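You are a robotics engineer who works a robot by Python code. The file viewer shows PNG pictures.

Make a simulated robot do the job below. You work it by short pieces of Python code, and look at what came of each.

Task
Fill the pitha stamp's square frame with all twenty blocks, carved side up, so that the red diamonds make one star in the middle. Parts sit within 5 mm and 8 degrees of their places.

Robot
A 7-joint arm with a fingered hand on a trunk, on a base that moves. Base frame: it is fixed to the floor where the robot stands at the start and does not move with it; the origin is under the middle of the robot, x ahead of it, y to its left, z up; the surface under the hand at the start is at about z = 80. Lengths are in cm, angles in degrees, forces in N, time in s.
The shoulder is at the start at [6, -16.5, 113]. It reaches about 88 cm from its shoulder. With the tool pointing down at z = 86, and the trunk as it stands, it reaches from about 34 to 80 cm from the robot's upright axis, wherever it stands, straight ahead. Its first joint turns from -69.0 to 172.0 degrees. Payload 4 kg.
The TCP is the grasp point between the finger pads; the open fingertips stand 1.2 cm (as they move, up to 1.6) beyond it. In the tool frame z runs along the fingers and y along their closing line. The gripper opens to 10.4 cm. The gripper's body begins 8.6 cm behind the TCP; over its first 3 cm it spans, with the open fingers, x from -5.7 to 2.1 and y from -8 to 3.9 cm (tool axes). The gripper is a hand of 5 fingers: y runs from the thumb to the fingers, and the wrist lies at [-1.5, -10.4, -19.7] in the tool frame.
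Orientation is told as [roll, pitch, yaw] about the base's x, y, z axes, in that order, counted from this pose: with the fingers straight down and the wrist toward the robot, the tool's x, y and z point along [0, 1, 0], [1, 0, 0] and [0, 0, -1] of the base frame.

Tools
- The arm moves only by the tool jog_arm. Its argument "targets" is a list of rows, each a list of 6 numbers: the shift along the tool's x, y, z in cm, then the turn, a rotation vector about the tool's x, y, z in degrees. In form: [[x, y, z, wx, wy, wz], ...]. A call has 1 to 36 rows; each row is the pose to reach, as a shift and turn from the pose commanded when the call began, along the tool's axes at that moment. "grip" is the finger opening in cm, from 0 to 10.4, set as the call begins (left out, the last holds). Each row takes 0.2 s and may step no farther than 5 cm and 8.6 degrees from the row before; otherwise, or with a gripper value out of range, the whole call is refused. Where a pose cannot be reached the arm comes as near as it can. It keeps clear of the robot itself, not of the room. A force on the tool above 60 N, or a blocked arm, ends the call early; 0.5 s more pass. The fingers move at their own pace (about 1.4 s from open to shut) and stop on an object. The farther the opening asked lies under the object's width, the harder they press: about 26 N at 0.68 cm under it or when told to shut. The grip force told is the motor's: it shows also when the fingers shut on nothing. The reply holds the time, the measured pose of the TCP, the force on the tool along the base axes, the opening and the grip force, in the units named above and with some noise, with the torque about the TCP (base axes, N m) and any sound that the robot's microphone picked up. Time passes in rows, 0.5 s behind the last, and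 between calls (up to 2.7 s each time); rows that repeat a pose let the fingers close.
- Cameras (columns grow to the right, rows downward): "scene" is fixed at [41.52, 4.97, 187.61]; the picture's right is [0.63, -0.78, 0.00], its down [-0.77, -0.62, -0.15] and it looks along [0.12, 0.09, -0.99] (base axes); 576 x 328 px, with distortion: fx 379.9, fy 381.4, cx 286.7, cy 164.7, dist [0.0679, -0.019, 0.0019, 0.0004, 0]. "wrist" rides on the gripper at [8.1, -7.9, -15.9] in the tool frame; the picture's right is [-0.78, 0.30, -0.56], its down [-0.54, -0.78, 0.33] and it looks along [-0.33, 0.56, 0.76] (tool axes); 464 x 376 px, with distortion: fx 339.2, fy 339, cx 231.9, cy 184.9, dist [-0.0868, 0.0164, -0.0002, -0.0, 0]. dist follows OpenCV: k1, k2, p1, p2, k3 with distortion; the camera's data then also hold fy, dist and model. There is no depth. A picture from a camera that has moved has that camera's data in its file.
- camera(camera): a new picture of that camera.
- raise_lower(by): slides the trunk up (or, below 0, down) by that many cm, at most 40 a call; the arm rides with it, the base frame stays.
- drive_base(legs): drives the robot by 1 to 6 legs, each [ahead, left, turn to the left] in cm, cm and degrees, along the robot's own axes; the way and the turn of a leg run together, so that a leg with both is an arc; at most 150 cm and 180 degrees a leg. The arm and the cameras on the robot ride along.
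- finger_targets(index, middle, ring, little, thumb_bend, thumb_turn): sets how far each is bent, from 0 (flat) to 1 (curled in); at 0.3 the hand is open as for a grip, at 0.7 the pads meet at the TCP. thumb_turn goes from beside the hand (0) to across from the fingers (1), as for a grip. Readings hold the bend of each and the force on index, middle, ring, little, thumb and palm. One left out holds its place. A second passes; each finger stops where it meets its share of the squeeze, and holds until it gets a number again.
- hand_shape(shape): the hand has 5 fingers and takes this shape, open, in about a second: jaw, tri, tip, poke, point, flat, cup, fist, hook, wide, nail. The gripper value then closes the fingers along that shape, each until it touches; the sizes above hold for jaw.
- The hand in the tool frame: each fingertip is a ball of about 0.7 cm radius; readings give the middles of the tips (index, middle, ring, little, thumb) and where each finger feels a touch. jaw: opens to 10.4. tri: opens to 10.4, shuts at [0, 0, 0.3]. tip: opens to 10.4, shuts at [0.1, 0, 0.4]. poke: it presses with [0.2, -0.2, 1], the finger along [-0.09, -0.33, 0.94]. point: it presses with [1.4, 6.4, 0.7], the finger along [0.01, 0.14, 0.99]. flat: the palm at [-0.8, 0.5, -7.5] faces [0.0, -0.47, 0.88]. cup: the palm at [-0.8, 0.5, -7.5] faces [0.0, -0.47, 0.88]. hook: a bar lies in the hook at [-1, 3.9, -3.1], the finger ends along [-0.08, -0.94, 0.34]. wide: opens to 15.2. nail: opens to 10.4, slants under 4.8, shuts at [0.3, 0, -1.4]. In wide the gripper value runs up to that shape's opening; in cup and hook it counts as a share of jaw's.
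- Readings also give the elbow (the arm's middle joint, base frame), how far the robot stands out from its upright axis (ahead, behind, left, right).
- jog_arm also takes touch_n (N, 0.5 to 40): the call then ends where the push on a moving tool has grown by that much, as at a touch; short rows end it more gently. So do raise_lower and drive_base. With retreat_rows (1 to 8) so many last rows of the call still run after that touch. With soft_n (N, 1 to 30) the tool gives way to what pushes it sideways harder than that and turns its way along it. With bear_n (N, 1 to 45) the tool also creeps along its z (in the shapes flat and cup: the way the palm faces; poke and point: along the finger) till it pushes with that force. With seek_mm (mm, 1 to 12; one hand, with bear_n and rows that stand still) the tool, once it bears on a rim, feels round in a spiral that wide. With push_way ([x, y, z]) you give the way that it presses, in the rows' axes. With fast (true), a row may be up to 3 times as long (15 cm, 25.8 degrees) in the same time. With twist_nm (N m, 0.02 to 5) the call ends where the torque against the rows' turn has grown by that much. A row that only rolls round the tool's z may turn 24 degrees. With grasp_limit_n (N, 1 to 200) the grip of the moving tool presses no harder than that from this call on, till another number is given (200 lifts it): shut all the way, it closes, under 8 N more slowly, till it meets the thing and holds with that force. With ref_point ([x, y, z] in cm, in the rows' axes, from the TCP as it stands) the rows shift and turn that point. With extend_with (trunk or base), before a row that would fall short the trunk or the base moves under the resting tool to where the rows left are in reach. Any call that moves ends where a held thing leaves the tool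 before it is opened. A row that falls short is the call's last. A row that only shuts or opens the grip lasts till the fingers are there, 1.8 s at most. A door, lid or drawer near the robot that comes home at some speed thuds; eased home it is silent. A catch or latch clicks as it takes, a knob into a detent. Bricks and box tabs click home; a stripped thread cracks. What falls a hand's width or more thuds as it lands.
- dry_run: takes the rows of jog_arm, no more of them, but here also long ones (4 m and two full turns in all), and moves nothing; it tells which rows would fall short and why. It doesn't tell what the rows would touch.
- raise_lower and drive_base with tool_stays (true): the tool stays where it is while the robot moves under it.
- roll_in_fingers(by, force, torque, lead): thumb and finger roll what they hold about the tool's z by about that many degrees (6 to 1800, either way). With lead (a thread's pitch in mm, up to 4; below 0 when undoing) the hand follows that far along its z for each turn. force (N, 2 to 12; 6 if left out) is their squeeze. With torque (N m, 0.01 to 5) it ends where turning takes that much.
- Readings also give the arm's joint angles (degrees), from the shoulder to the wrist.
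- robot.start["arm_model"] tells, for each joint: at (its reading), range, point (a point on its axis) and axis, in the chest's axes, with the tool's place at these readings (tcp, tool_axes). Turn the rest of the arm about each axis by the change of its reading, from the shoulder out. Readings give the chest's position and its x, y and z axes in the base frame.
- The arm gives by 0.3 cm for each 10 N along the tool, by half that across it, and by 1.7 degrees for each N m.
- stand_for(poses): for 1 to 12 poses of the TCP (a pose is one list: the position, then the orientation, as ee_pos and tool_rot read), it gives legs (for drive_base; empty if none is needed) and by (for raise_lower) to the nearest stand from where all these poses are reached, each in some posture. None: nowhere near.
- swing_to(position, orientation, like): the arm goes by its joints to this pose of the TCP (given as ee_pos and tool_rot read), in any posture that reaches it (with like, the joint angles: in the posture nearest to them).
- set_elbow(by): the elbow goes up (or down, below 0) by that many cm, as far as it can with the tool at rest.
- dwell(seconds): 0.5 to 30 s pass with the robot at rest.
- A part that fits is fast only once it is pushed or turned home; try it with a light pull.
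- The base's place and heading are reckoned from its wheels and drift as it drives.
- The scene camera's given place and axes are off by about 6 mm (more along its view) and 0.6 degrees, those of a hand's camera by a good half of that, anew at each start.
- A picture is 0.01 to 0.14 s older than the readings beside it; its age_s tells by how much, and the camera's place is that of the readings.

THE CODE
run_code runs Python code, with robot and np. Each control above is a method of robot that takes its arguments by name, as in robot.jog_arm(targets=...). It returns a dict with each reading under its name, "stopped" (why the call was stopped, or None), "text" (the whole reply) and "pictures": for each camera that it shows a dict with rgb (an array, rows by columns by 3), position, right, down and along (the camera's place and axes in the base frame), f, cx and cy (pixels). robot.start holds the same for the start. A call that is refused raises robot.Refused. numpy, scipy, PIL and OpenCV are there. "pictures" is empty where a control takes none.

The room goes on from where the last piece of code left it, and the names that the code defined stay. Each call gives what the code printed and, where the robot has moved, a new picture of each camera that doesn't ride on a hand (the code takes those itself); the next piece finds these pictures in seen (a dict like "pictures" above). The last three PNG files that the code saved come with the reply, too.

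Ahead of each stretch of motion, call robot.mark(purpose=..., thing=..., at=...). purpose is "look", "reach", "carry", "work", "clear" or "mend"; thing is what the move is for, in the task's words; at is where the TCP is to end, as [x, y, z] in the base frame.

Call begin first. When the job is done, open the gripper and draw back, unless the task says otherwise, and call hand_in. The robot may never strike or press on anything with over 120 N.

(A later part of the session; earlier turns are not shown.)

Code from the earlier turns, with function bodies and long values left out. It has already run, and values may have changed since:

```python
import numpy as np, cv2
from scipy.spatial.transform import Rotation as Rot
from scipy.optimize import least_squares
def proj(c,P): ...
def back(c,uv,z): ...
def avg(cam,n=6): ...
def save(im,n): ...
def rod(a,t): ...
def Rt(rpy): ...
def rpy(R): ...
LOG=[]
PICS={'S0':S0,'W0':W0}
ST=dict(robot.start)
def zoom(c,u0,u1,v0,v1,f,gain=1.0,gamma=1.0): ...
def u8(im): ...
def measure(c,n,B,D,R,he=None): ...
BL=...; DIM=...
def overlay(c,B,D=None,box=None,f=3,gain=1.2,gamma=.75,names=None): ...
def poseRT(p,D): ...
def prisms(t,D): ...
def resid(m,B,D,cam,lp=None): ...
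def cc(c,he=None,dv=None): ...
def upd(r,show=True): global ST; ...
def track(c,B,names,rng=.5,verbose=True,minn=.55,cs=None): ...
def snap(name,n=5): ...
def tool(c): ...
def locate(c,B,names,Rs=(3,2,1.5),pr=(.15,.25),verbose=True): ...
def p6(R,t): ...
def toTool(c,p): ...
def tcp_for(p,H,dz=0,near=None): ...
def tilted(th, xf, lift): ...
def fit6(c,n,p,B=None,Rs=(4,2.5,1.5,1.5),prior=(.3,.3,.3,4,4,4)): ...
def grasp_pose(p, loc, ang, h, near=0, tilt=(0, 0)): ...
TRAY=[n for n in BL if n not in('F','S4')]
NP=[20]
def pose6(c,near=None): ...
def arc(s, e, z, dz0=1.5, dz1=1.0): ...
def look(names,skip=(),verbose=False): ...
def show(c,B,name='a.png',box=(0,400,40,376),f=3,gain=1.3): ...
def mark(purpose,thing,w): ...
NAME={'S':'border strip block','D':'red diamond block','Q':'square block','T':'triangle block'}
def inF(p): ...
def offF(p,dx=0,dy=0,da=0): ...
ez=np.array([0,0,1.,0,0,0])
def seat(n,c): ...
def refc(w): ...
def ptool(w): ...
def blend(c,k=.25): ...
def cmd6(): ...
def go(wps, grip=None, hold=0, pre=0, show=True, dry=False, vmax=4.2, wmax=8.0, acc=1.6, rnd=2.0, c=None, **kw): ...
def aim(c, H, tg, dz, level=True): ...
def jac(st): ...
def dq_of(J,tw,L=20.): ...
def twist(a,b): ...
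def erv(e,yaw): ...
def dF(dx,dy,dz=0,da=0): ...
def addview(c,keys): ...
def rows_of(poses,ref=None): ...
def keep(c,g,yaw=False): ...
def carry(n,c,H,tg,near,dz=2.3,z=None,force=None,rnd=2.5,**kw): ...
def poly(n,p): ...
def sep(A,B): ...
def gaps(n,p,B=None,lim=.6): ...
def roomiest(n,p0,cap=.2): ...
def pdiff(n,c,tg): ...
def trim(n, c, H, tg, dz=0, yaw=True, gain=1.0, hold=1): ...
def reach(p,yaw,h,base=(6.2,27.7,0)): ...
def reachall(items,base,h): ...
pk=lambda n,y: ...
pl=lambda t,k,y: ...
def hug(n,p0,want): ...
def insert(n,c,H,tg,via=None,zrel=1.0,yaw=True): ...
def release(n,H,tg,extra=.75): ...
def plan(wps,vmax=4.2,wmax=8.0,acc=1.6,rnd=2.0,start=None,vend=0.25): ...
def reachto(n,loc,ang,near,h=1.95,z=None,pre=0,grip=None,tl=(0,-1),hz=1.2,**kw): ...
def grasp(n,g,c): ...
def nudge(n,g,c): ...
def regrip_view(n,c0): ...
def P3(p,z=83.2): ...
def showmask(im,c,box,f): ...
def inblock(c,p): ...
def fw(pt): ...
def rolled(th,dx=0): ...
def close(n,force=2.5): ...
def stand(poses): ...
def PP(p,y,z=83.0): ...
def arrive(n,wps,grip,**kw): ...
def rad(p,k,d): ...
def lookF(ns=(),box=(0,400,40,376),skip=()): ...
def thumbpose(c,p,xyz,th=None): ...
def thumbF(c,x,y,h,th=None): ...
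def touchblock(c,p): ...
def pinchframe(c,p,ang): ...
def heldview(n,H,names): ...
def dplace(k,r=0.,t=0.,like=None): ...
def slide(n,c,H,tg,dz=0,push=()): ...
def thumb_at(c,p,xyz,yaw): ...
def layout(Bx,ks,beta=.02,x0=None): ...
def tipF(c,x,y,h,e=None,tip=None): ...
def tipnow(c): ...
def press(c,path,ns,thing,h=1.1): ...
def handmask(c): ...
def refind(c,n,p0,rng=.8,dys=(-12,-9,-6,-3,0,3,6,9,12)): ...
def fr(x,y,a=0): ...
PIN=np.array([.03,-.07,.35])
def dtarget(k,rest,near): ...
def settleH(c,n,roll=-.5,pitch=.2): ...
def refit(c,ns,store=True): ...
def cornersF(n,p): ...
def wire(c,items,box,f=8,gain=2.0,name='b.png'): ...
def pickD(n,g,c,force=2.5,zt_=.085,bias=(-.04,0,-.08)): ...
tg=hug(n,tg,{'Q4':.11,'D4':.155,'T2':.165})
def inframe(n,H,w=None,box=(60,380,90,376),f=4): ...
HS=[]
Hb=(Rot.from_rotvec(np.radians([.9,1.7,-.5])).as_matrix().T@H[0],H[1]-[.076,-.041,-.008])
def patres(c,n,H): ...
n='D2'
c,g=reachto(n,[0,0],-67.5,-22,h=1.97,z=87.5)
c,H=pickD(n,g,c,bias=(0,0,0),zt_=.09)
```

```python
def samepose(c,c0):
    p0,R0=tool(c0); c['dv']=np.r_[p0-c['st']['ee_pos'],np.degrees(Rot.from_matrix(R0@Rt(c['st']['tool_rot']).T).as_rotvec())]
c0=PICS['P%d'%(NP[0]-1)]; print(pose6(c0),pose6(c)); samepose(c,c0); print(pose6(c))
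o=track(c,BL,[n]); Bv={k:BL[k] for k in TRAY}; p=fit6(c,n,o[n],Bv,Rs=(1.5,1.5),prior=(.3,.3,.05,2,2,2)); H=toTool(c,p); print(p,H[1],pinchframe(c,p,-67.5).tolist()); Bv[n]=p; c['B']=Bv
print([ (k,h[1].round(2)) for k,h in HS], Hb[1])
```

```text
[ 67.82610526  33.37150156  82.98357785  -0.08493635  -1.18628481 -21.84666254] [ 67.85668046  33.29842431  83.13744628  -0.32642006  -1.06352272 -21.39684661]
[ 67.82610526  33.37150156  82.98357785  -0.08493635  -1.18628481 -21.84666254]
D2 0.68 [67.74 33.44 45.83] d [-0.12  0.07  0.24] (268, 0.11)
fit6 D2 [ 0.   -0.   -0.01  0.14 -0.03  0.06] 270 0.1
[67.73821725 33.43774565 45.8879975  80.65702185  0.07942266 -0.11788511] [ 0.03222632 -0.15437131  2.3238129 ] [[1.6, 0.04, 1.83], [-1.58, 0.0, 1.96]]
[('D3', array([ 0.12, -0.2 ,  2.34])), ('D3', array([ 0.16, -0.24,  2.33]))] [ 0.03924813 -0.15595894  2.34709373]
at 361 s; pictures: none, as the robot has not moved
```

```python
def tiltT(p,axis_deg,ang,z=0):
    # p flat in the frame, tilted by ang about the frame direction axis_deg, foot middle z above the floor
    R,t=poseRT(np.array(p[:3]),DIM); a=np.radians(BL['F'][2]+axis_deg); R2=rod([np.cos(a),np.sin(a),0],np.radians(ang))@R
    q=p6(R2,t+[0,0,z]); q[2]+=360*round((p[2]-q[2])/360); return q
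near=52.5; tg=dtarget(6,[0,1,7],near); print(inF(tg),gaps(n,tg))
tg[2]=BL['F'][2]+112.5-.4; tg=hug(n,tg,{'Q2':.07,'T2':.13}); print(inF(tg),gaps(n,tg))
via=hug(n,tg,{'Q2':.24,'T2':.22}); print(inF(via),gaps(n,via))
v6=tiltT(via,90,4.); print(cornersF(n,v6).tolist())
w=tcp_for(v6,H,2.5,near); print(w); go(arc(cmd6(),w,87.0),dry=True,rnd=2.5)
```

```text
[1.64, -3.69, 111.6, 0.0, 0.0, 0.0] {'S3': 0.145, 'Q2': 0.1, 'D8': 0.28, 'T2': 0.159, 'D5': 0.472, 'D4': 0.515, 'D3': 0.097}
[1.68, -3.81, 112.1, 0.0, 0.0, 0.0] {'S3': 0.039, 'Q2': 0.07, 'D8': 0.282, 'T2': 0.13, 'D5': 0.475, 'D4': 0.52, 'D3': 0.103}
[1.51, -3.52, 112.1, 0.0, 0.0, 0.0] {'S3': 0.333, 'Q2': 0.24, 'D8': 0.112, 'T2': 0.22, 'D5': 0.305, 'D4': 0.35, 'D3': -0.068}
[[0.11, -0.05, 0.1], [0.08, -4.1, 0.1], [2.91, -6.98, -0.1], [2.94, -2.93, -0.1]]
[ 58.46080802 -20.11559538  86.04426317   2.57290057   1.64464078  51.85097137]
19 every row is in reach
at 361 s; pictures: scene
```

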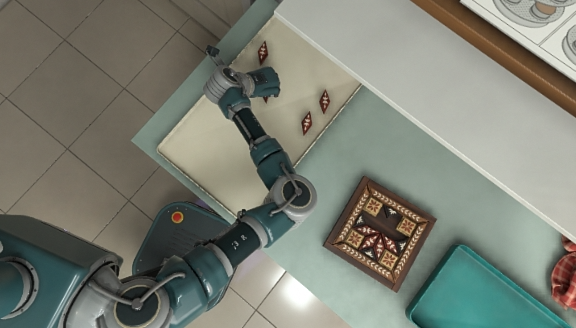

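```python
tg=hug(n,tg,{'Q2':.07,'T2':.165})
c,H=carry(n,c,H,v6,near,dz=2.5,z=87.0); print(gaps(n,c['B'][n]),pdiff(n,c,via)); print(cornersF(n,c['B'][n]).tolist()); refit(c,['D3','D4','T2','Q2','D8'],store=False)
```

```text
t 363.2 pos [64.53, 15.22, 87.1] rot [0.6, 0.0, 3.4] F [0.7, -0.3, 0.2] gap 0.14 gf 0.0 ff [0.1, 0.0] tips [[0.08, 0.75, 0.47], [0.04, -0.98, 0.3]] touch None cam [  8.14  -7.82 -15.78] stop stopped in row 9: the held thing left the tool; the commanded pose is now the measured one 
STOPPED stopped in row 9: the held thing left the tool; the commanded pose is now the measured one
   rows 20 q [54.7, 65.7, -79.0, 108.4, 33.1, -56.7, 71.3] elbow [36.51, -12.17, 116.4] chest z 125.01 []
Traceback (most recent call last):
  File "code213", line 2, in <module>
    c,H=carry(n,c,H,v6,near,dz=2.5,z=87.0); print(gaps(n,c['B'][n]),pdiff(n,c,via)); print(cornersF(n,c['B'][n]).tolist()); refit(c,['D3','D4','T2','Q2','D8'],store=False)
        ~~~~~^^^^^^^^^^^^^^^^^^^^^^^^^^^^^
  File "code58", line 6, in carry
    c,H=inframe(n,H,w); blend(c); return c,H
        ~~~~~~~^^^^^^^
  File "code205", line 3, in inframe
    c['names']=locate(c,B,['F']+INF,verbose=False); B[n]=fromTool(tool(c),H)
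               ~~~~~~^^^^^^^^^^^^^^^^^^^^^^^^^^^^^
  File "code23", line 34, in locate
    P=np.concatenate([mpts(m,B,DIM) for m in ms]); uv,nr,w=[np.concatenate([m[k] for m in ms]) for k in('uv','nr','w')]
ValueError: need at least one array to concatenate
at 363 s; pictures: scene
```

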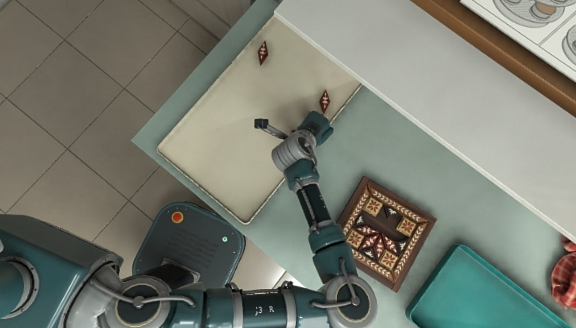

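```python
print(ST['text'] if 'text' in ST else LOG[-1].get('text'))
NP[0]+=1; c=snap('P%d'%NP[0],8); save(u8(zoom(c,0,464,0,376,2.5,1.2,.75)),'a.png')
s=avg('scene',6); save(u8(zoom(s,220,400,20,220,5,1.2,.8)),'b.png'); print(TRAY)
```

```text
time: 363.2
ee_pos: [64.53, 15.22, 87.1]
tool_rot: [0.6, 0.0, 3.4]
contact_force: [0.7, -0.3, 0.2]
ft_torque: [0.0, 0.0, 0.0]
finger_gap: 0.14
grip_force: 0.0
shape: tip
bend: [0.68, 0.93, 0.95, 0.96, 0.69, 1.0]
finger forces: [0.1, 0.0, 0.0, 0.1, 0.0, 0.0]
fingertips: [[0.08, 0.75, 0.47], [-0.87, -0.38, -4.67], [-2.49, -0.7, -5.57], [-3.63, -0.88, -6.2], [0.04, -0.98, 0.3]]
joint angles: [54.7, 65.7, -79.0, 108.4, 33.1, -56.7, 71.3]
elbow: [36.51, -12.17, 116.4]
joints allow a turn about the tool's z of: [130.0, -40.0]
trunk travel left (down, up): [-74.6, 16.4]
robot x, y, heading: [6.31, 27.95, 14.7]
stands out: [57.5, 24.0, 24.0, 54.1]
chest position: [6.62, 27.75, 125.01]
chest axes: [[0.967, 0.2546, -0.0033], [-0.2546, 0.967, 0.0022], [0.0038, -0.0013, 1.0]]
stopped in row 9: the held thing left the tool; the commanded pose is now the measured one
['D1', 'D6', 'D7']
at 363 s; pictures: a.png, b.png
```

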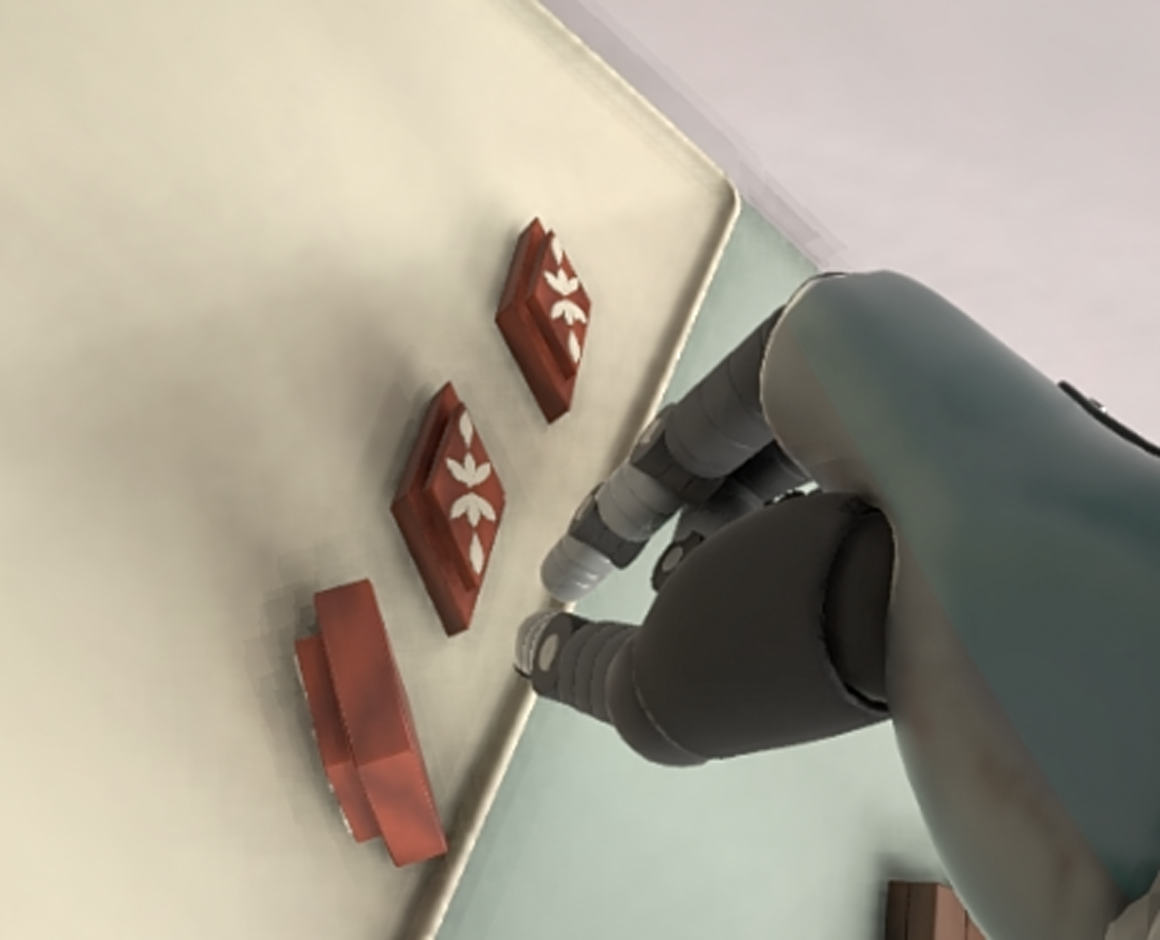

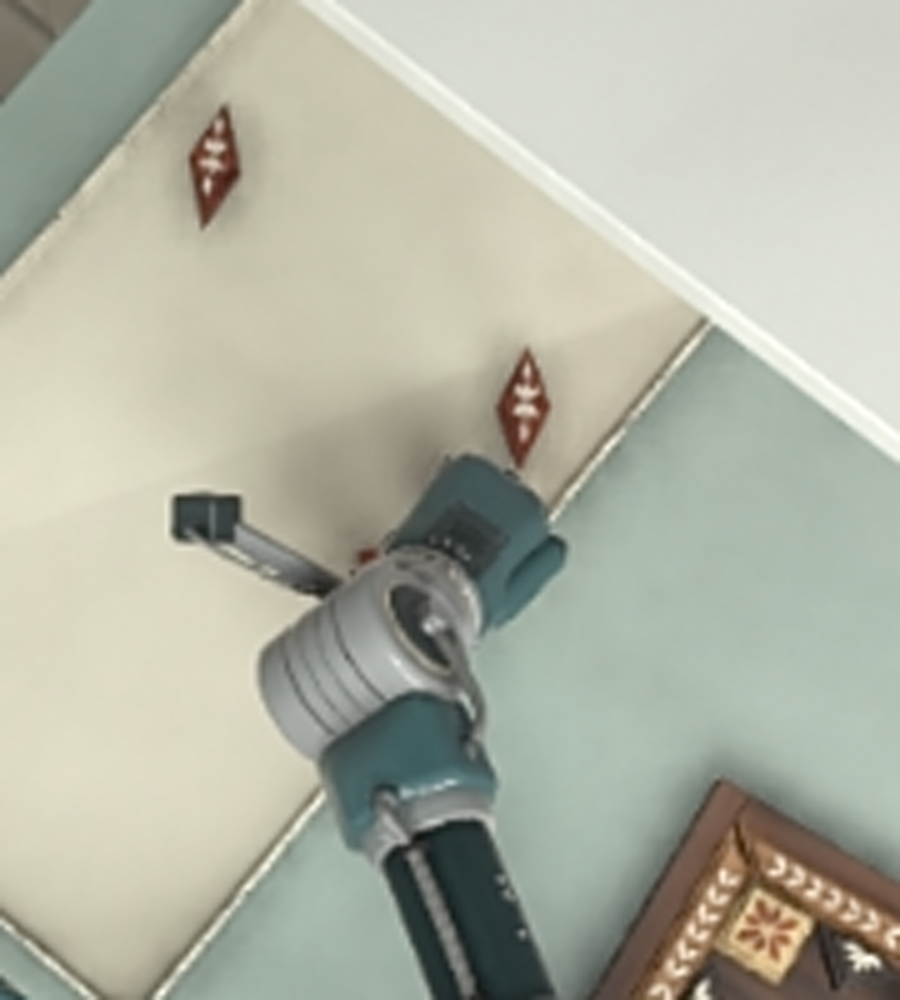

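```python
prev=None
for L in LOG:
    if L.get('touch') and L['touch'][0] and L['touch'][4] or (L.get('stopped') and 'left the tool' in L['stopped']):
        t=L['fingertips']; print(L['time'],L['shape'],'gap',L['finger_gap'],'sep',round(t[0][1]-t[4][1]-1.2,2),'gf',L['grip_force'],'bend',L['bend'][0],L['bend'][4],'ff',[L['finger forces'][i] for i in(0,1,4)],'z',t[0][2],t[4][2],'mid',round((t[0][1]+t[4][1])/2,2),'LOST' if L.get('stopped') else '')
```

```text
11.7 nail gap 1.03 sep 1.6 gf 7.9 bend 0.74 0.5 ff [6.1, 0.0, 5.9] z -1.33 -1.54 mid -0.12 
19.2 tip gap 1.08 sep 1.35 gf 7.4 bend 0.66 0.65 ff [7.3, 0.1, 7.0] z 0.39 0.28 mid -0.16 
22.5 tip gap 0.01 sep 0.31 gf 0.0 bend 0.68 0.69 ff [0.0, 0.1, 0.0] z 0.48 0.31 mid -0.07 LOST
28.9 tip gap 2.25 sep 2.09 gf 5.0 bend 0.63 0.62 ff [3.3, 0.0, 3.3] z 0.39 0.25 mid -0.03 
32.0 tip gap 2.22 sep 2.24 gf 4.9 bend 0.63 0.62 ff [3.5, 0.0, 3.0] z 0.29 0.27 mid -0.05 
32.9 tip gap 2.22 sep 2.24 gf 5.1 bend 0.63 0.62 ff [3.4, 0.0, 3.2] z 0.29 0.27 mid -0.05 
40.0 tip gap 1.3 sep 1.6 gf 4.0 bend 0.65 0.65 ff [2.2, 0.0, 2.6] z 0.4 0.26 mid -0.12 
41.6 tip gap 1.45 sep 1.54 gf 3.4 bend 0.65 0.65 ff [3.4, 0.0, 3.3] z 0.4 0.3 mid -0.09 
42.0 tip gap 1.46 sep 1.54 gf 3.3 bend 0.65 0.65 ff [3.4, 0.0, 3.5] z 0.4 0.3 mid -0.09 
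50.9 tip gap 1.29 sep 1.34 gf 3.4 bend 0.65 0.64 ff [3.9, 0.0, 3.5] z 0.37 0.34 mid -0.09 
54.6 tip gap 0.86 sep 1.53 gf 3.0 bend 0.64 0.67 ff [2.8, 0.0, 2.8] z 0.4 0.43 mid 0.01 
55.6 tip gap 0.88 sep 1.3 gf 2.3 bend 0.66 0.67 ff [5.9, 0.0, 5.2] z 0.34 0.44 mid -0.25 
56.4 tip gap 0.87 sep 1.49 gf 2.0 bend 0.66 0.67 ff [3.8, 0.1, 4.3] z 0.31 0.44 mid -0.16 
57.2 tip gap 0.83 sep 1.49 gf 2.2 bend 0.65 0.67 ff [2.6, 0.0, 3.1] z 0.31 0.44 mid -0.16 
57.9 tip gap 0.83 sep 1.49 gf 2.1 bend 0.65 0.67 ff [2.6, 0.0, 3.1] z 0.31 0.44 mid -0.16 
67.5 tip gap 1.36 sep 1.49 gf 2.8 bend 0.65 0.65 ff [3.9, 0.0, 3.5] z 0.38 0.27 mid -0.09 
71.9 tip gap 1.32 sep 1.49 gf 2.5 bend 0.65 0.65 ff [3.1, 0.0, 3.1] z 0.38 0.27 mid -0.09 
72.9 tip gap 1.32 sep 1.49 gf 2.4 bend 0.65 0.65 ff [3.1, 0.1, 3.1] z 0.38 0.27 mid -0.09 
73.5 tip gap 1.32 sep 1.49 gf 2.9 bend 0.65 0.65 ff [3.2, 0.0, 3.2] z 0.38 0.27 mid -0.09 
74.3 tip gap 1.32 sep 1.49 gf 2.6 bend 0.65 0.65 ff [3.1, 0.0, 3.2] z 0.38 0.27 mid -0.09 
75.1 tip gap 1.24 sep 1.55 gf 3.2 bend 0.66 0.65 ff [2.5, 0.0, 3.9] z 0.38 0.31 mid -0.12 
85.1 tip gap 1.22 sep 1.48 gf 3.0 bend 0.64 0.65 ff [3.1, 0.0, 3.0] z 0.41 0.25 mid -0.1 
90.0 tip gap 1.05 sep 1.63 gf 3.0 bend 0.64 0.66 ff [2.7, 0.1, 2.5] z 0.42 0.25 mid -0.03 
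91.5 tip gap 1.05 sep 1.63 gf 2.7 bend 0.64 0.66 ff [2.6, 0.1, 2.6] z 0.42 0.25 mid -0.03 
92.0 tip gap 1.05 sep 1.63 gf 3.3 bend 0.64 0.66 ff [2.7, 0.1, 2.5] z 0.42 0.25 mid -0.03 
93.0 tip gap 1.05 sep 1.63 gf 2.7 bend 0.64 0.66 ff [2.6, 0.0, 2.6] z 0.42 0.25 mid -0.03 
94.3 tip gap 1.04 sep 1.52 gf 2.5 bend 0.64 0.66 ff [3.9, 0.1, 2.0] z 0.42 0.32 mid 0.03 
103.5 tip gap 2.83 sep 3.35 gf 2.8 bend 0.58 0.59 ff [2.8, 0.0, 2.8] z 0.45 0.36 mid -0.03 
107.1 tip gap 2.78 sep 3.35 gf 2.1 bend 0.58 0.6 ff [2.7, 0.0, 2.8] z 0.45 0.36 mid -0.03 
108.4 tip gap 2.78 sep 3.35 gf 2.3 bend 0.58 0.6 ff [2.7, 0.0, 2.8] z 0.45 0.36 mid -0.03 
108.9 tip gap 2.76 sep 3.35 gf 2.6 bend 0.58 0.6 ff [3.6, 0.0, 3.2] z 0.45 0.36 mid -0.03 
117.5 tip gap 2.75 sep 3.34 gf 3.5 bend 0.58 0.58 ff [4.4, 0.0, 4.1] z 0.33 0.28 mid -0.13 
121.9 tip gap 2.63 sep 3.28 gf 2.5 bend 0.58 0.59 ff [4.0, 0.0, 3.9] z 0.44 0.33 mid -0.09 
123.0 tip gap 2.63 sep 3.38 gf 2.6 bend 0.58 0.59 ff [3.9, 0.0, 4.2] z 0.43 0.32 mid -0.13 
130.3 tip gap 2.91 sep 3.37 gf 3.3 bend 0.57 0.6 ff [3.2, 0.0, 3.1] z 0.42 0.28 mid 0.03 
134.7 tip gap 2.89 sep 3.37 gf 3.2 bend 0.57 0.6 ff [3.0, 0.0, 3.0] z 0.42 0.28 mid 0.03 
136.5 tip gap 2.87 sep 3.15 gf 2.9 bend 0.57 0.6 ff [4.0, 0.1, 2.5] z 0.42 0.31 mid 0.14 
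144.4 tip gap 2.87 sep 3.36 gf 2.7 bend 0.58 0.59 ff [2.7, 0.1, 2.7] z 0.39 0.26 mid -0.05 
145.4 tip gap 2.9 sep 3.36 gf 2.7 bend 0.58 0.59 ff [3.0, 0.0, 2.9] z 0.39 0.26 mid -0.05 
149.8 tip gap 2.99 sep 3.22 gf 2.8 bend 0.58 0.59 ff [3.1, 0.0, 3.0] z 0.39 0.28 mid 0.02 
150.9 tip gap 2.99 sep 3.22 gf 3.3 bend 0.58 0.59 ff [2.9, 0.0, 3.0] z 0.39 0.28 mid 0.02 
151.3 tip gap 2.99 sep 3.22 gf 3.3 bend 0.58 0.59 ff [3.0, 0.0, 3.1] z 0.39 0.28 mid 0.02 
160.1 tip gap 1.23 sep 1.79 gf 3.1 bend 0.63 0.64 ff [3.8, 0.0, 3.3] z 0.49 0.29 mid -0.11 
161.6 tip gap 1.22 sep 1.79 gf 2.3 bend 0.63 0.65 ff [3.7, 0.1, 3.5] z 0.49 0.29 mid -0.11 
163.8 tip gap 0.02 sep 0.18 gf 1.1 bend 0.7 0.69 ff [0.0, 0.1, 0.0] z 0.35 0.25 mid -0.15 LOST
182.3 tri gap 2.48 sep 2.9 gf 2.5 bend 0.6 0.6 ff [1.3, 1.8, 3.0] z 0.42 0.31 mid -0.15 
185.3 tri gap 2.57 sep 2.98 gf 3.2 bend 0.6 0.6 ff [1.5, 1.7, 3.1] z 0.42 0.35 mid -0.09 
185.9 tri gap 2.57 sep 2.98 gf 2.7 bend 0.6 0.6 ff [1.5, 1.6, 3.3] z 0.42 0.35 mid -0.09 
186.7 tri gap 2.57 sep 2.98 gf 3.1 bend 0.6 0.6 ff [1.5, 1.6, 3.1] z 0.42 0.35 mid -0.09 
197.0 tri gap 2.34 sep 2.78 gf 3.2 bend 0.59 0.61 ff [1.5, 2.4, 3.8] z 0.4 0.37 mid 0.02 
200.3 tri gap 2.34 sep 2.78 gf 3.1 bend 0.59 0.61 ff [1.5, 2.3, 3.6] z 0.4 0.37 mid 0.02 
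201.5 tri gap 2.34 sep 2.78 gf 3.0 bend 0.59 0.61 ff [1.3, 2.4, 3.7] z 0.4 0.37 mid 0.02 
202.8 tri gap 2.34 sep 2.78 gf 3.6 bend 0.59 0.61 ff [1.5, 2.3, 3.7] z 0.4 0.37 mid 0.02 
230.3 tri gap 2.06 sep 2.37 gf 3.4 bend 0.62 0.62 ff [1.5, 1.4, 2.5] z 0.4 0.24 mid -0.08 
234.5 tri gap 2.02 sep 2.35 gf 3.5 bend 0.63 0.62 ff [1.4, 1.8, 2.6] z 0.4 0.29 mid -0.07 
235.4 tri gap 2.05 sep 2.24 gf 2.9 bend 0.63 0.62 ff [1.3, 1.7, 2.4] z 0.37 0.29 mid -0.12 
235.9 tri gap 2.1 sep 2.22 gf 2.9 bend 0.63 0.61 ff [1.4, 1.4, 2.1] z 0.37 0.16 mid -0.11 
252.3 tip gap 1.74 sep 2.04 gf 2.6 bend 0.62 0.62 ff [3.4, 0.0, 2.7] z 0.34 0.33 mid 0.01 
253.4 tip gap 1.75 sep 2.11 gf 2.9 bend 0.63 0.62 ff [2.8, 0.0, 2.7] z 0.35 0.28 mid -0.18 
257.5 tip gap 1.76 sep 1.97 gf 2.3 bend 0.63 0.62 ff [2.5, 0.0, 2.7] z 0.35 0.35 mid -0.1 
258.6 tip gap 1.76 sep 1.97 gf 2.6 bend 0.63 0.62 ff [2.6, 0.1, 2.6] z 0.35 0.35 mid -0.1 
259.6 tip gap 1.75 sep 2.26 gf 1.6 bend 0.63 0.62 ff [5.6, 0.0, 3.6] z 0.43 0.29 mid -0.13 
260.1 tip gap 1.75 sep 2.26 gf 1.9 bend 0.63 0.62 ff [4.7, 0.0, 3.6] z 0.43 0.29 mid -0.13 
261.4 tip gap 1.75 sep 2.2 gf 2.2 bend 0.63 0.62 ff [2.6, 0.0, 2.6] z 0.42 0.29 mid -0.16 
261.8 tip gap 1.75 sep 2.2 gf 2.5 bend 0.63 0.62 ff [2.6, 0.1, 2.8] z 0.42 0.29 mid -0.16 
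276.8 tri gap 2.52 sep 2.88 gf 2.4 bend 0.6 0.6 ff [1.7, 1.6, 3.0] z 0.44 0.31 mid -0.1 
282.2 tri gap 2.52 sep 2.88 gf 2.5 bend 0.61 0.6 ff [1.7, 1.5, 3.2] z 0.44 0.31 mid -0.1 
283.0 tri gap 2.52 sep 2.88 gf 2.6 bend 0.61 0.6 ff [1.6, 1.5, 3.1] z 0.44 0.31 mid -0.1 
283.6 tri gap 2.52 sep 2.88 gf 2.7 bend 0.61 0.6 ff [1.7, 1.5, 3.1] z 0.44 0.31 mid -0.1 
317.9 tip gap 1.74 sep 2.18 gf 2.3 bend 0.63 0.62 ff [2.3, 0.0, 2.3] z 0.39 0.28 mid -0.21 
321.4 tip gap 1.66 sep 2.18 gf 2.4 bend 0.63 0.63 ff [2.5, 0.0, 2.5] z 0.39 0.28 mid -0.21 
322.3 tip gap 1.67 sep 2.18 gf 2.3 bend 0.63 0.63 ff [2.5, 0.0, 2.5] z 0.39 0.28 mid -0.21 
323.3 tip gap 1.67 sep 2.18 gf 2.4 bend 0.63 0.63 ff [2.6, 0.0, 2.6] z 0.39 0.28 mid -0.21 
330.6 tip gap 1.98 sep 2.1 gf 2.8 bend 0.63 0.62 ff [2.6, 0.1, 2.6] z 0.41 0.3 mid -0.12 
334.1 tip gap 1.98 sep 2.1 gf 2.6 bend 0.63 0.62 ff [2.7, 0.0, 2.5] z 0.41 0.3 mid -0.12 
335.1 tip gap 1.4 sep 2.01 gf 2.7 bend 0.61 0.65 ff [2.4, 0.0, 2.3] z 0.54 0.31 mid -0.02 
335.9 tip gap 1.43 sep 2.05 gf 2.2 bend 0.62 0.65 ff [2.3, 0.0, 2.7] z 0.54 0.44 mid -0.03 
336.6 tip gap 1.43 sep 2.05 gf 2.5 bend 0.62 0.65 ff [2.5, 0.0, 2.5] z 0.54 0.44 mid -0.03 
345.1 tip gap 1.95 sep 1.99 gf 2.0 bend 0.63 0.62 ff [2.5, 0.1, 2.5] z 0.38 0.31 mid -0.08 
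350.0 tip gap 1.94 sep 1.99 gf 2.7 bend 0.63 0.62 ff [2.4, 0.0, 2.3] z 0.38 0.31 mid -0.08 
351.0 tip gap 1.94 sep 1.99 gf 2.5 bend 0.63 0.62 ff [2.4, 0.0, 2.2] z 0.38 0.31 mid -0.08 
351.7 tip gap 1.94 sep 1.99 gf 2.6 bend 0.63 0.62 ff [2.3, 0.0, 2.4] z 0.38 0.31 mid -0.08 
352.3 tip gap 1.94 sep 1.99 gf 2.5 bend 0.63 0.62 ff [2.4, 0.0, 2.3] z 0.38 0.31 mid -0.08 
361.1 tip gap 1.36 sep 1.97 gf 2.2 bend 0.62 0.64 ff [3.4, 0.1, 3.1] z 0.53 0.33 mid -0.1 
363.2 tip gap 0.14 sep 0.53 gf 0.0 bend 0.68 0.69 ff [0.1, 0.0, 0.0] z 0.47 0.3 mid -0.11 LOST
at 363 s; pictures: none, as the robot has not moved
```

```python
c['names']=locate(c,BL,['D6','D7']); print(track(c,BL,['D6','D7']))
k=cc(c); z0=DIM['z0']
uv=np.array([(315,593),(370,579),(413,752),(357,767)])/2.5-.3; T=back(k,uv,z0+2.86); print(T.round(2))
uv2=np.array([(447,853),(397,867)])/2.5-.3; print(back(k,uv2,z0).round(2))
V=prisms('D',DIM)[0][0]; print(V)
rim=back(k,np.array([(415,940),(470,820),(545,660),(690,340),(738,205)])/2.5,81.6); print(rim.round(2))
rim=back(k,np.array([(433,940),(530,710),(690,345)])/2.5,81.6); print(rim.round(2))
```

```text
loc ['D6', 'D7'] dv [ 0.1  -0.14  0.05 -0.06 -0.03  0.02] n 800 med 0.15
D6 0.89 [68.1  17.37 32.44] d [ 0.29 -0.39  7.68] (455, 0.1)
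D7 0.84 [76.22 17.72 35.27] d [-0.01 -0.01  0.18] (464, 0.13)
{'D6': array([68.10438644, 17.36844447, 32.44374206]), 'D7': array([76.22236202, 17.72205699, 35.2734    ])}
[[62.98 19.6  83.52]
 [64.   18.66 83.52]
 [61.01 15.76 83.52]
 [60.11 16.79 83.52]]
[[59.89 12.74 80.66]
 [59.03 13.84 80.66]]
[[ 3.73819417  0.        ]
 [ 0.          1.54841072]
 [-3.73819417  0.        ]
 [ 0.         -1.54841072]]
[[57.64 12.97 81.6 ]
 [60.7  12.89 81.6 ]
 [65.57 12.7  81.6 ]
 [79.91 12.28 81.6 ]
 [88.86 12.58 81.6 ]]
[[57.81 12.54 81.6 ]
 [64.07 12.53 81.6 ]
 [79.69 12.2  81.6 ]]
at 363 s; pictures: none, as the robot has not moved
```

```python
BL['D6']=np.array([68.10,17.37,32.44])
def sidepose(x,y,psi,lean):
    # lies on a side face; psi: direction of its ground edge (low tip -> far); carved side faces psi+90, leaning that way by lean
    e=np.array([np.cos(np.radians(psi)),np.sin(np.radians(psi)),0]); nz=np.array([-e[1],e[0],0])
    up=np.array([0,0,1.]); a=np.radians(22.5); X=np.cos(a)*e+np.sin(a)*up; R=np.c_[X,np.cross(nz,X),nz]
    R=rod(-e,np.radians(lean))@R
    pr=prisms('D',DIM); P=np.concatenate([np.c_[pr[0][0],np.full(4,z)] for z in(0,1.35)]+[np.c_[pr[1][0],np.full(4,2.15)]])
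    return p6(R,np.array([x,y,z0-(P@R.T)[:,2].min()]))
def allc(p):
    R,t=poseRT(p,DIM); pr=prisms('D',DIM); return np.concatenate([np.c_[pr[0][0],np.full(4,z)] for z in(0,1.35)]+[np.c_[pr[1][0],np.full(4,2.04)]])@R.T+t
obs={4:(315,593),0:(370,579),11:None}
p=sidepose(62,15.5,44,25); print(allc(p).round(2)); print((proj(k,allc(p))*2.5).round())
```

```text
[[64.06 18.33 83.83]
 [62.85 15.48 81.23]
 [59.94 12.67 81.23]
 [61.15 15.52 83.83]
 [63.21 19.21 83.26]
 [62.   16.36 80.66]
 [59.09 13.55 80.66]
 [60.3  16.4  83.26]
 [62.22 18.9  82.62]
 [61.33 16.81 80.72]
 [59.21 14.76 80.72]
 [60.1  16.85 82.62]]
[[386. 580.]
 [419. 698.]
 [459. 852.]
 [429. 749.]
 [330. 595.]
 [368. 713.]
 [407. 869.]
 [371. 767.]
 [312. 643.]
 [342. 727.]
 [370. 843.]
 [341. 767.]]
at 363 s; pictures: none, as the robot has not moved
```

```python
ob={0:(370,579),2:(447,853),3:(413,752),4:(315,593),6:(397,867),7:(357,767),8:(297,640),10:(355,840),11:(328,768)}
def f(x): return (proj(k,allc(sidepose(*x)))[list(ob)]-(np.array(list(ob.values()))/2.5-.3)).ravel()
o=least_squares(f,[61.8,15.7,44,25]); print(o.x,o.fun.round(1))
B={'D6':BL['D6'],'D7':BL['D7'],'D2':sidepose(*o.x)}
x=o.x
for R in (3,2,1.5):
    B['D2']=sidepose(*x); m=measure(c,'D2',B,DIM,R)
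    oo=least_squares(lambda x:resid(m,{'D2':sidepose(*x)},DIM,k),x,loss='soft_l1',f_scale=.4); x=oo.x
print(x,np.median(np.abs(oo.fun)),len(oo.fun)); B['D2']=sidepose(*x); XS=x.copy(); print(allc(B['D2']).round(2))
save(overlay(c,B,box=(90,250,120,376),f=4),'a.png')
for z in (80.66,81.2,81.6): print(z,back(k,np.array([(405,930),(450,835),(510,700),(670,370)])/2.5,z).round(2).tolist())
```

```text
[61.86387249 15.83715296 44.05437327 25.95898847] [ 0.6 -0.2  0.2 -0.3  0.4 -1.3 -0.2  0.2 -0.5  0.7 -0.6 -0.3 -0.1  0.5  1.2  1.2 -0.8 -0.5]
[61.86985302 15.8698082  44.71292944 26.09341146] 0.15357876101092482 297
[[63.88 18.75 83.83]
 [62.73 15.84 81.26]
 [59.86 12.99 81.26]
 [61.01 15.9  83.83]
 [63.03 19.61 83.24]
 [61.88 16.7  80.67]
 [59.01 13.85 80.67]
 [60.15 16.76 83.24]
 [62.05 19.27 82.59]
 [61.21 17.15 80.71]
 [59.11 15.07 80.71]
 [59.95 17.19 82.59]]
80.66 [[57.8, 12.92, 80.66], [60.32, 12.83, 80.66], [64.35, 12.8, 80.66], [78.9, 12.15, 80.66]]
81.2 [[57.76, 13.15, 81.2], [60.22, 13.06, 81.2], [64.15, 13.03, 81.2], [78.35, 12.39, 81.2]]
81.6 [[57.74, 13.31, 81.6], [60.14, 13.23, 81.6], [64.01, 13.2, 81.6], [77.94, 12.58, 81.6]]
at 363 s; pictures: a.png
```

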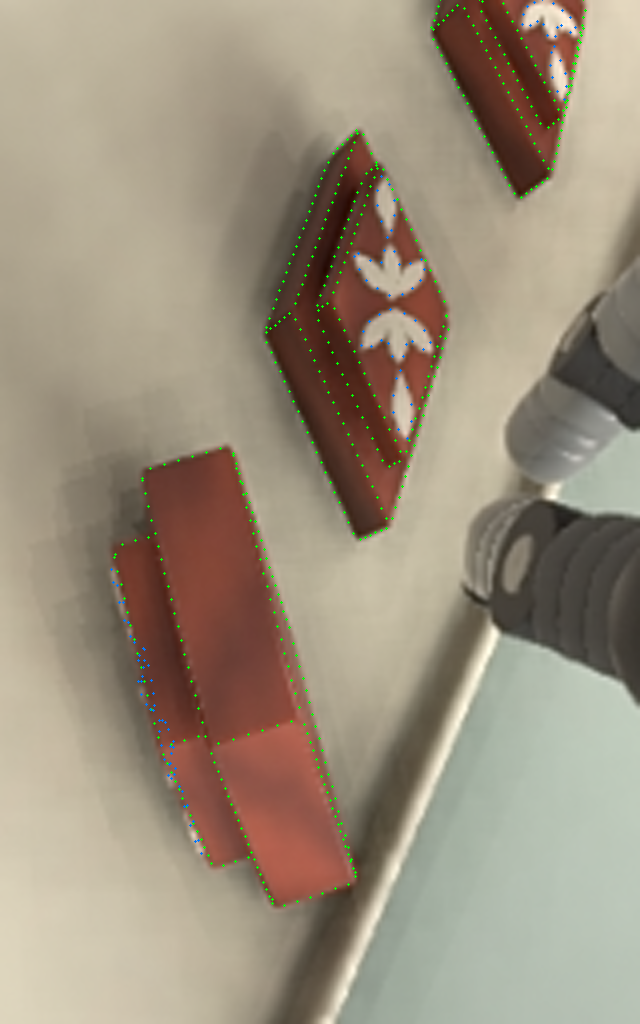

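```python
for L in LOG:
    if 163<L['time']<183 or 22<L['time']<40: print(L['time'],L['shape'],L['ee_pos'],L['tool_rot'],'gap',L['finger_gap'],'ff',[L['finger forces'][i] for i in(0,4)],L['fingertips'][0],L['fingertips'][4])
```

```text
22.5 tip [62.05, -12.02, 87.16] [0.5, -0.3, 4.7] gap 0.01 ff [0.0, 0.0] [0.12, 0.69, 0.48] [0.06, -0.82, 0.31]
26.1 tip [58.04, -10.68, 85.89] [7.8, -35.1, 6.7] gap 2.82 ff [0.0, 0.1] [0.0, 2.14, 0.4] [0.0, -2.3, 0.31]
27.9 tip [59.15, -10.23, 84.18] [8.1, -35.5, 6.0] gap 2.82 ff [0.0, 0.2] [0.0, 2.14, 0.4] [0.0, -2.3, 0.31]
28.9 tip [59.1, -10.15, 84.17] [8.5, -35.8, 5.6] gap 2.25 ff [3.3, 3.3] [0.0, 1.61, 0.39] [0.0, -1.68, 0.25]
32.0 tip [56.86, -16.78, 84.51] [-1.7, 40.8, 6.0] gap 2.22 ff [3.5, 3.0] [-0.02, 1.67, 0.29] [0.03, -1.77, 0.27]
32.9 tip [57.11, -16.92, 83.65] [-0.3, 41.9, 6.8] gap 2.22 ff [3.4, 3.2] [-0.02, 1.67, 0.29] [0.03, -1.77, 0.27]
34.3 tip [58.57, -16.78, 83.8] [-0.3, 41.9, 6.8] gap 2.9 ff [0.0, 0.0] [0.05, 2.13, 0.33] [0.07, -2.18, 0.38]
36.2 tip [58.6, -16.55, 83.89] [-0.4, 41.9, 6.8] gap 1.52 ff [0.1, 0.1] [0.14, 1.33, 0.32] [-0.04, -1.37, 0.28]
38.1 tip [57.62, -16.83, 84.52] [0.2, 0.0, 7.2] gap 2.47 ff [0.0, 0.1] [-0.03, 1.8, 0.44] [-0.08, -1.88, 0.31]
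38.9 tip [57.47, -16.96, 83.59] [0.4, 0.1, 7.3] gap 2.47 ff [0.1, 0.1] [-0.03, 1.8, 0.44] [-0.08, -1.88, 0.31]
163.8 tip [75.82, 14.24, 87.36] [-0.1, -0.2, 27.2] gap 0.02 ff [0.0, 0.0] [0.24, 0.54, 0.35] [-0.01, -0.84, 0.25]
164.9 tri [75.77, 14.05, 87.33] [-0.1, -0.3, 27.2] gap 9.31 ff [0.1, 0.1] [0.79, 5.27, 0.44] [-0.01, -5.75, 0.14]
169.4 tri [78.61, 7.05, 84.41] [-0.1, -0.2, 2.9] gap 6.02 ff [0.0, 0.0] [0.76, 3.73, 0.39] [-0.04, -3.92, 0.3]
171.7 tri [76.79, 6.57, 83.53] [-0.1, -0.3, 2.9] gap 6.02 ff [0.1, 0.0] [0.76, 3.73, 0.39] [-0.04, -3.92, 0.3]
172.6 tri [76.08, 6.74, 83.55] [-0.2, -0.3, 2.9] gap 6.0 ff [0.0, 0.0] [0.87, 3.71, 0.47] [-0.04, -3.92, 0.3]
175.3 tri [72.53, 5.83, 84.08] [-0.1, -0.2, 2.9] gap 6.02 ff [0.0, 0.1] [0.8, 3.71, 0.39] [-0.04, -3.92, 0.3]
176.8 tri [75.92, 5.82, 82.3] [-0.1, -0.2, 2.9] gap 6.02 ff [0.0, 0.0] [0.8, 3.71, 0.39] [-0.04, -3.92, 0.3]
178.8 tri [72.7, 5.48, 83.39] [-0.1, -0.3, 3.0] gap 6.02 ff [0.1, 0.1] [0.8, 3.71, 0.39] [-0.04, -3.92, 0.3]
179.9 tri [74.47, 6.53, 82.85] [-0.1, -0.2, 2.9] gap 6.02 ff [0.0, 0.1] [0.8, 3.71, 0.39] [-0.04, -3.92, 0.3]
181.0 tri [74.29, 6.47, 81.64] [-0.1, -0.2, 3.0] gap 3.88 ff [0.1, 0.0] [0.77, 2.72, 0.38] [0.02, -2.7, 0.37]
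182.3 tri [74.29, 6.45, 81.66] [-0.2, -0.2, 2.9] gap 2.48 ff [1.3, 3.0] [0.9, 1.9, 0.42] [0.04, -2.2, 0.31]
at 363 s; pictures: none, as the robot has not moved
```

```python
n='D2'; BL['D2']=sidepose(*XS); psi=XS[2]; U=np.array([-np.sin(np.radians(psi)),np.cos(np.radians(psi)),0])
e=np.array([0,-1,psi-90]); e=rpy(rod([0,0,1],np.radians(psi-90))@Rt([0,-1,0]))
def sidegrasp(XS): return np.r_[np.r_[XS[:2],z0+1.8]+U*1.08-Rt(e)@PIN,e]
g=sidegrasp(XS); print(g,cmd6()); hv=g+ez*2.3; s=cmd6(); m=hv.copy(); m[2]=86.6
mark('mend',NAME['D'],g); assert go([m,hv],dry=True,rnd=1.5)
r=go([m,hv],grip=3.9,rnd=1.5); assert not r['stopped']
NP[0]+=1; c=snap('P%d'%NP[0],8); c['names']=locate(c,BL,['D6','D7']); blend(c); k=cc(c); B={q:BL[q] for q in('D6','D7','D2')}
x=XS.copy()
for R in (3,2,1.5):
    B['D2']=sidepose(*x); m=measure(c,'D2',B,DIM,R)
    oo=least_squares(lambda x:np.r_[resid(m,{'D2':sidepose(*x)},DIM,k),(x[3]-26)*3],x,loss='soft_l1',f_scale=.4); x=oo.x
print(x,np.median(np.abs(oo.fun)),len(oo.fun),'arm err',(pose6(c)-hv).round(2)); B['D2']=sidepose(*x); show(c,B)
```

```text
[ 61.1336381   16.57079709  82.81458225  -0.          -1.         -45.28707056] [64.60753747 15.23856493 87.03514218  0.64638489  0.028463    3.45062689]
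11 every row is in reach
t 365.9 pos [60.99, 16.4, 85.15] rot [0.1, -0.8, -45.2] F [-0.2, -0.1, -0.3] gap 3.52 gf 0.2 ff [0.0, 0.0] tips [[0.05, 2.71, 0.42], [-0.02, -2.71, 0.31]] touch None cam [  8.11  -7.88 -15.72] stop None 
   rows 11 q [50.9, 50.4, -76.4, 107.3, 27.6, -98.2, 116.4] elbow [40.24, -6.02, 110.63] chest z 125.0 []
loc ['D6', 'D7'] dv [ 0.08 -0.04  0.04 -0.13 -0.05  0.12] n 861 med 0.12
[61.87668942 15.87936697 44.86255854 26.06653722] 0.11890534467461208 255 arm err [-0.1  -0.23 -0.05  0.05  0.16  0.13]
at 366 s; pictures: scene, a.png
```

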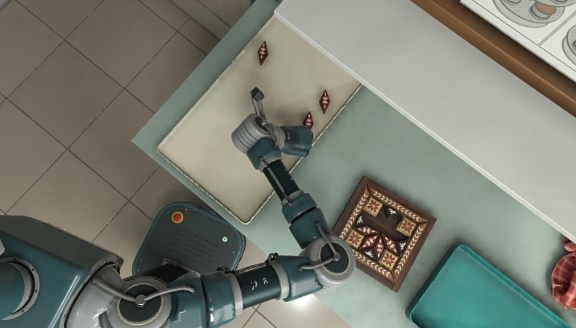

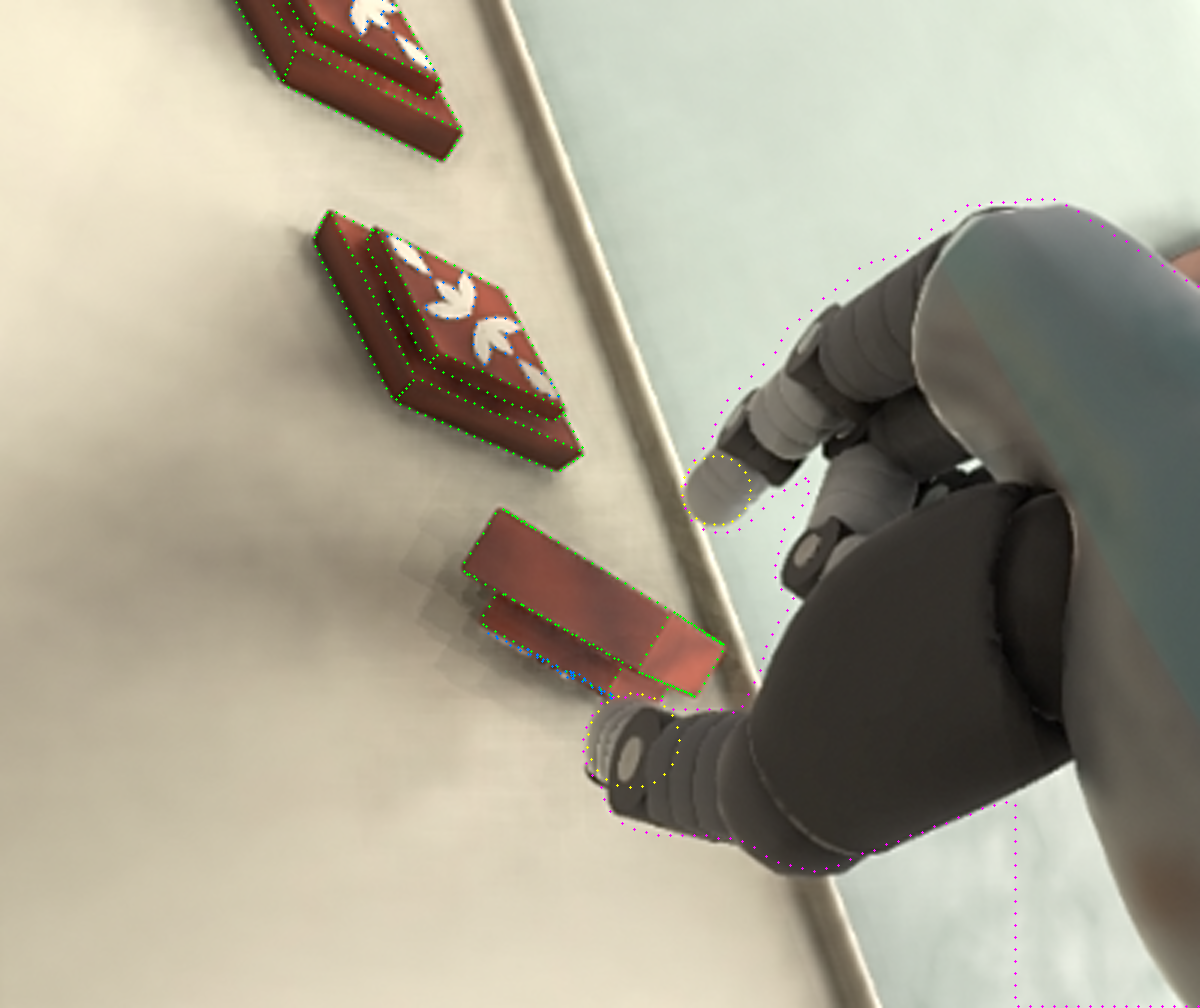

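```python
XS=x.copy(); g=sidegrasp(XS); w=keep(c,g); m=w+ez*1.5
r=go([m,w],c=c,rnd=.3,vmax=1.2,acc=.8,show=False); print(r['finger forces'])
c=look(['D6','D7']); print(inblock(c,sidepose(*XS)),(pose6(c)-w).round(2)); c0=c
assert max(r['finger forces'])<.6
r=upd(robot.jog_arm(targets=[[0]*6]*3,grip=0,grasp_limit_n=2.5))
c=look(['D6','D7']); show(c,{q:BL[q] for q in('D6','D7')},box=(100,340,100,340),f=4.5 and 4)
```

```text
[0.1, 0.0, 0.1, 0.0, 0.0, 0.0]
[[-0.39  0.64 -1.57]
 [ 0.46 -1.61  3.29]] [-0.07 -0.12  0.13  0.03 -0.06  0.08]
t 368.5 pos [60.99, 16.51, 82.99] rot [0.1, -0.8, -45.2] F [0.7, -0.2, 0.0] gap 1.9 gf 2.3 ff [2.5, 2.5] tips [[-0.04, 1.59, 0.44], [-0.04, -1.76, 0.25]] touch [[0.02, 1.07, 0.63], None, None, None, [0.1, -1.22, 0.06]] cam [  8.18  -7.75 -15.74] stop None
at 369 s; pictures: scene, a.png
```

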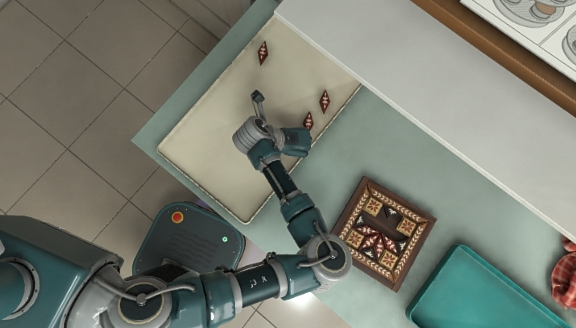

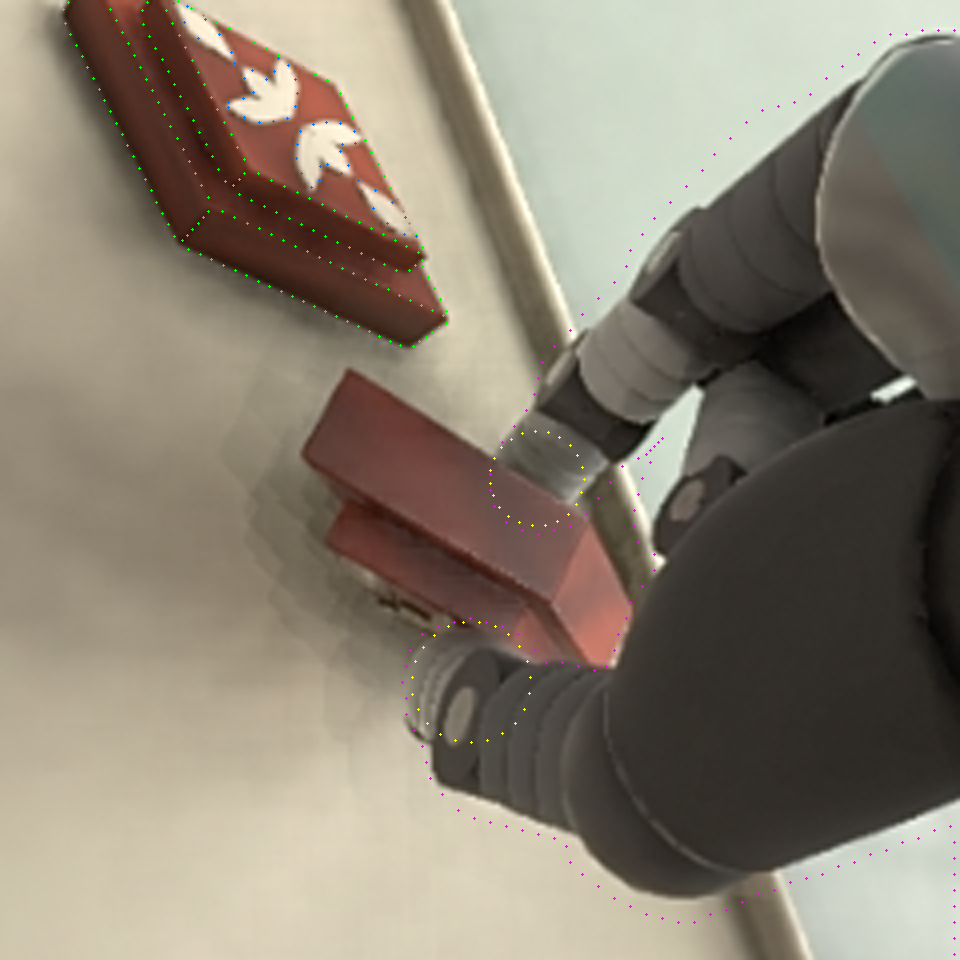

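```python
k=cc(c); best=None
for lean in (8,14,20,26):
    for du in (0,.3,.6,.9,1.2):
        x=np.r_[XS[:2]+U[:2]*du,XS[2],lean]; B={'D6':BL['D6'],'D2':sidepose(*x)}
        for R in (5,3,2,1.5):
            B['D2']=sidepose(*x); m=measure(c,'D2',B,DIM,R)
            oo=least_squares(lambda x:resid(m,{'D2':sidepose(*x)},DIM,k),x,loss='soft_l1',f_scale=.4); x=oo.x
        sc=(np.abs(oo.fun)<.4).sum()
        if best is None or sc>best[0]: best=(sc,x.copy(),len(oo.fun))
print(best); x=best[1]; p=fit6(c,'D2',sidepose(*x),{},Rs=(2,1.5),prior=(.3,.3,.1,4,4,4)); B={'D6':BL['D6'],'D2':p}
print(allc(p).round(2)); print(inblock(c,p),touchblock(c,p)); show(c,B,box=(100,340,100,340),f=4)
R_,t_=poseRT(p,DIM); print('normal',R_[:,2],np.degrees(np.arcsin(-R_[2,2])))
```

```text
(np.int64(197), array([61.77639734, 16.19612877, 52.41663061, 20.10161646]), 223)
fit6 D2 [-0.01  0.01  0.02 -0.88  1.48  0.16] 224 0.08
[[63.51 19.26 83.74]
 [62.48 16.35 81.12]
 [60.02 13.14 81.24]
 [61.05 16.05 83.85]
 [62.49 20.03 83.29]
 [61.46 17.12 80.67]
 [59.01 13.9  80.79]
 [60.03 16.82 83.4 ]
 [61.5  19.59 82.72]
 [60.75 17.47 80.81]
 [58.95 15.12 80.89]
 [59.7  17.25 82.81]]
[[-0.54  0.04 -0.83]
 [ 0.34 -0.94  2.25]] [[-0.43, 0.11, -0.29], None, None, None, [0.4, -0.92, 1.67]]
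normal [-0.75450348  0.56547365 -0.33311266] 19.457810718864778
at 369 s; pictures: a.png
```

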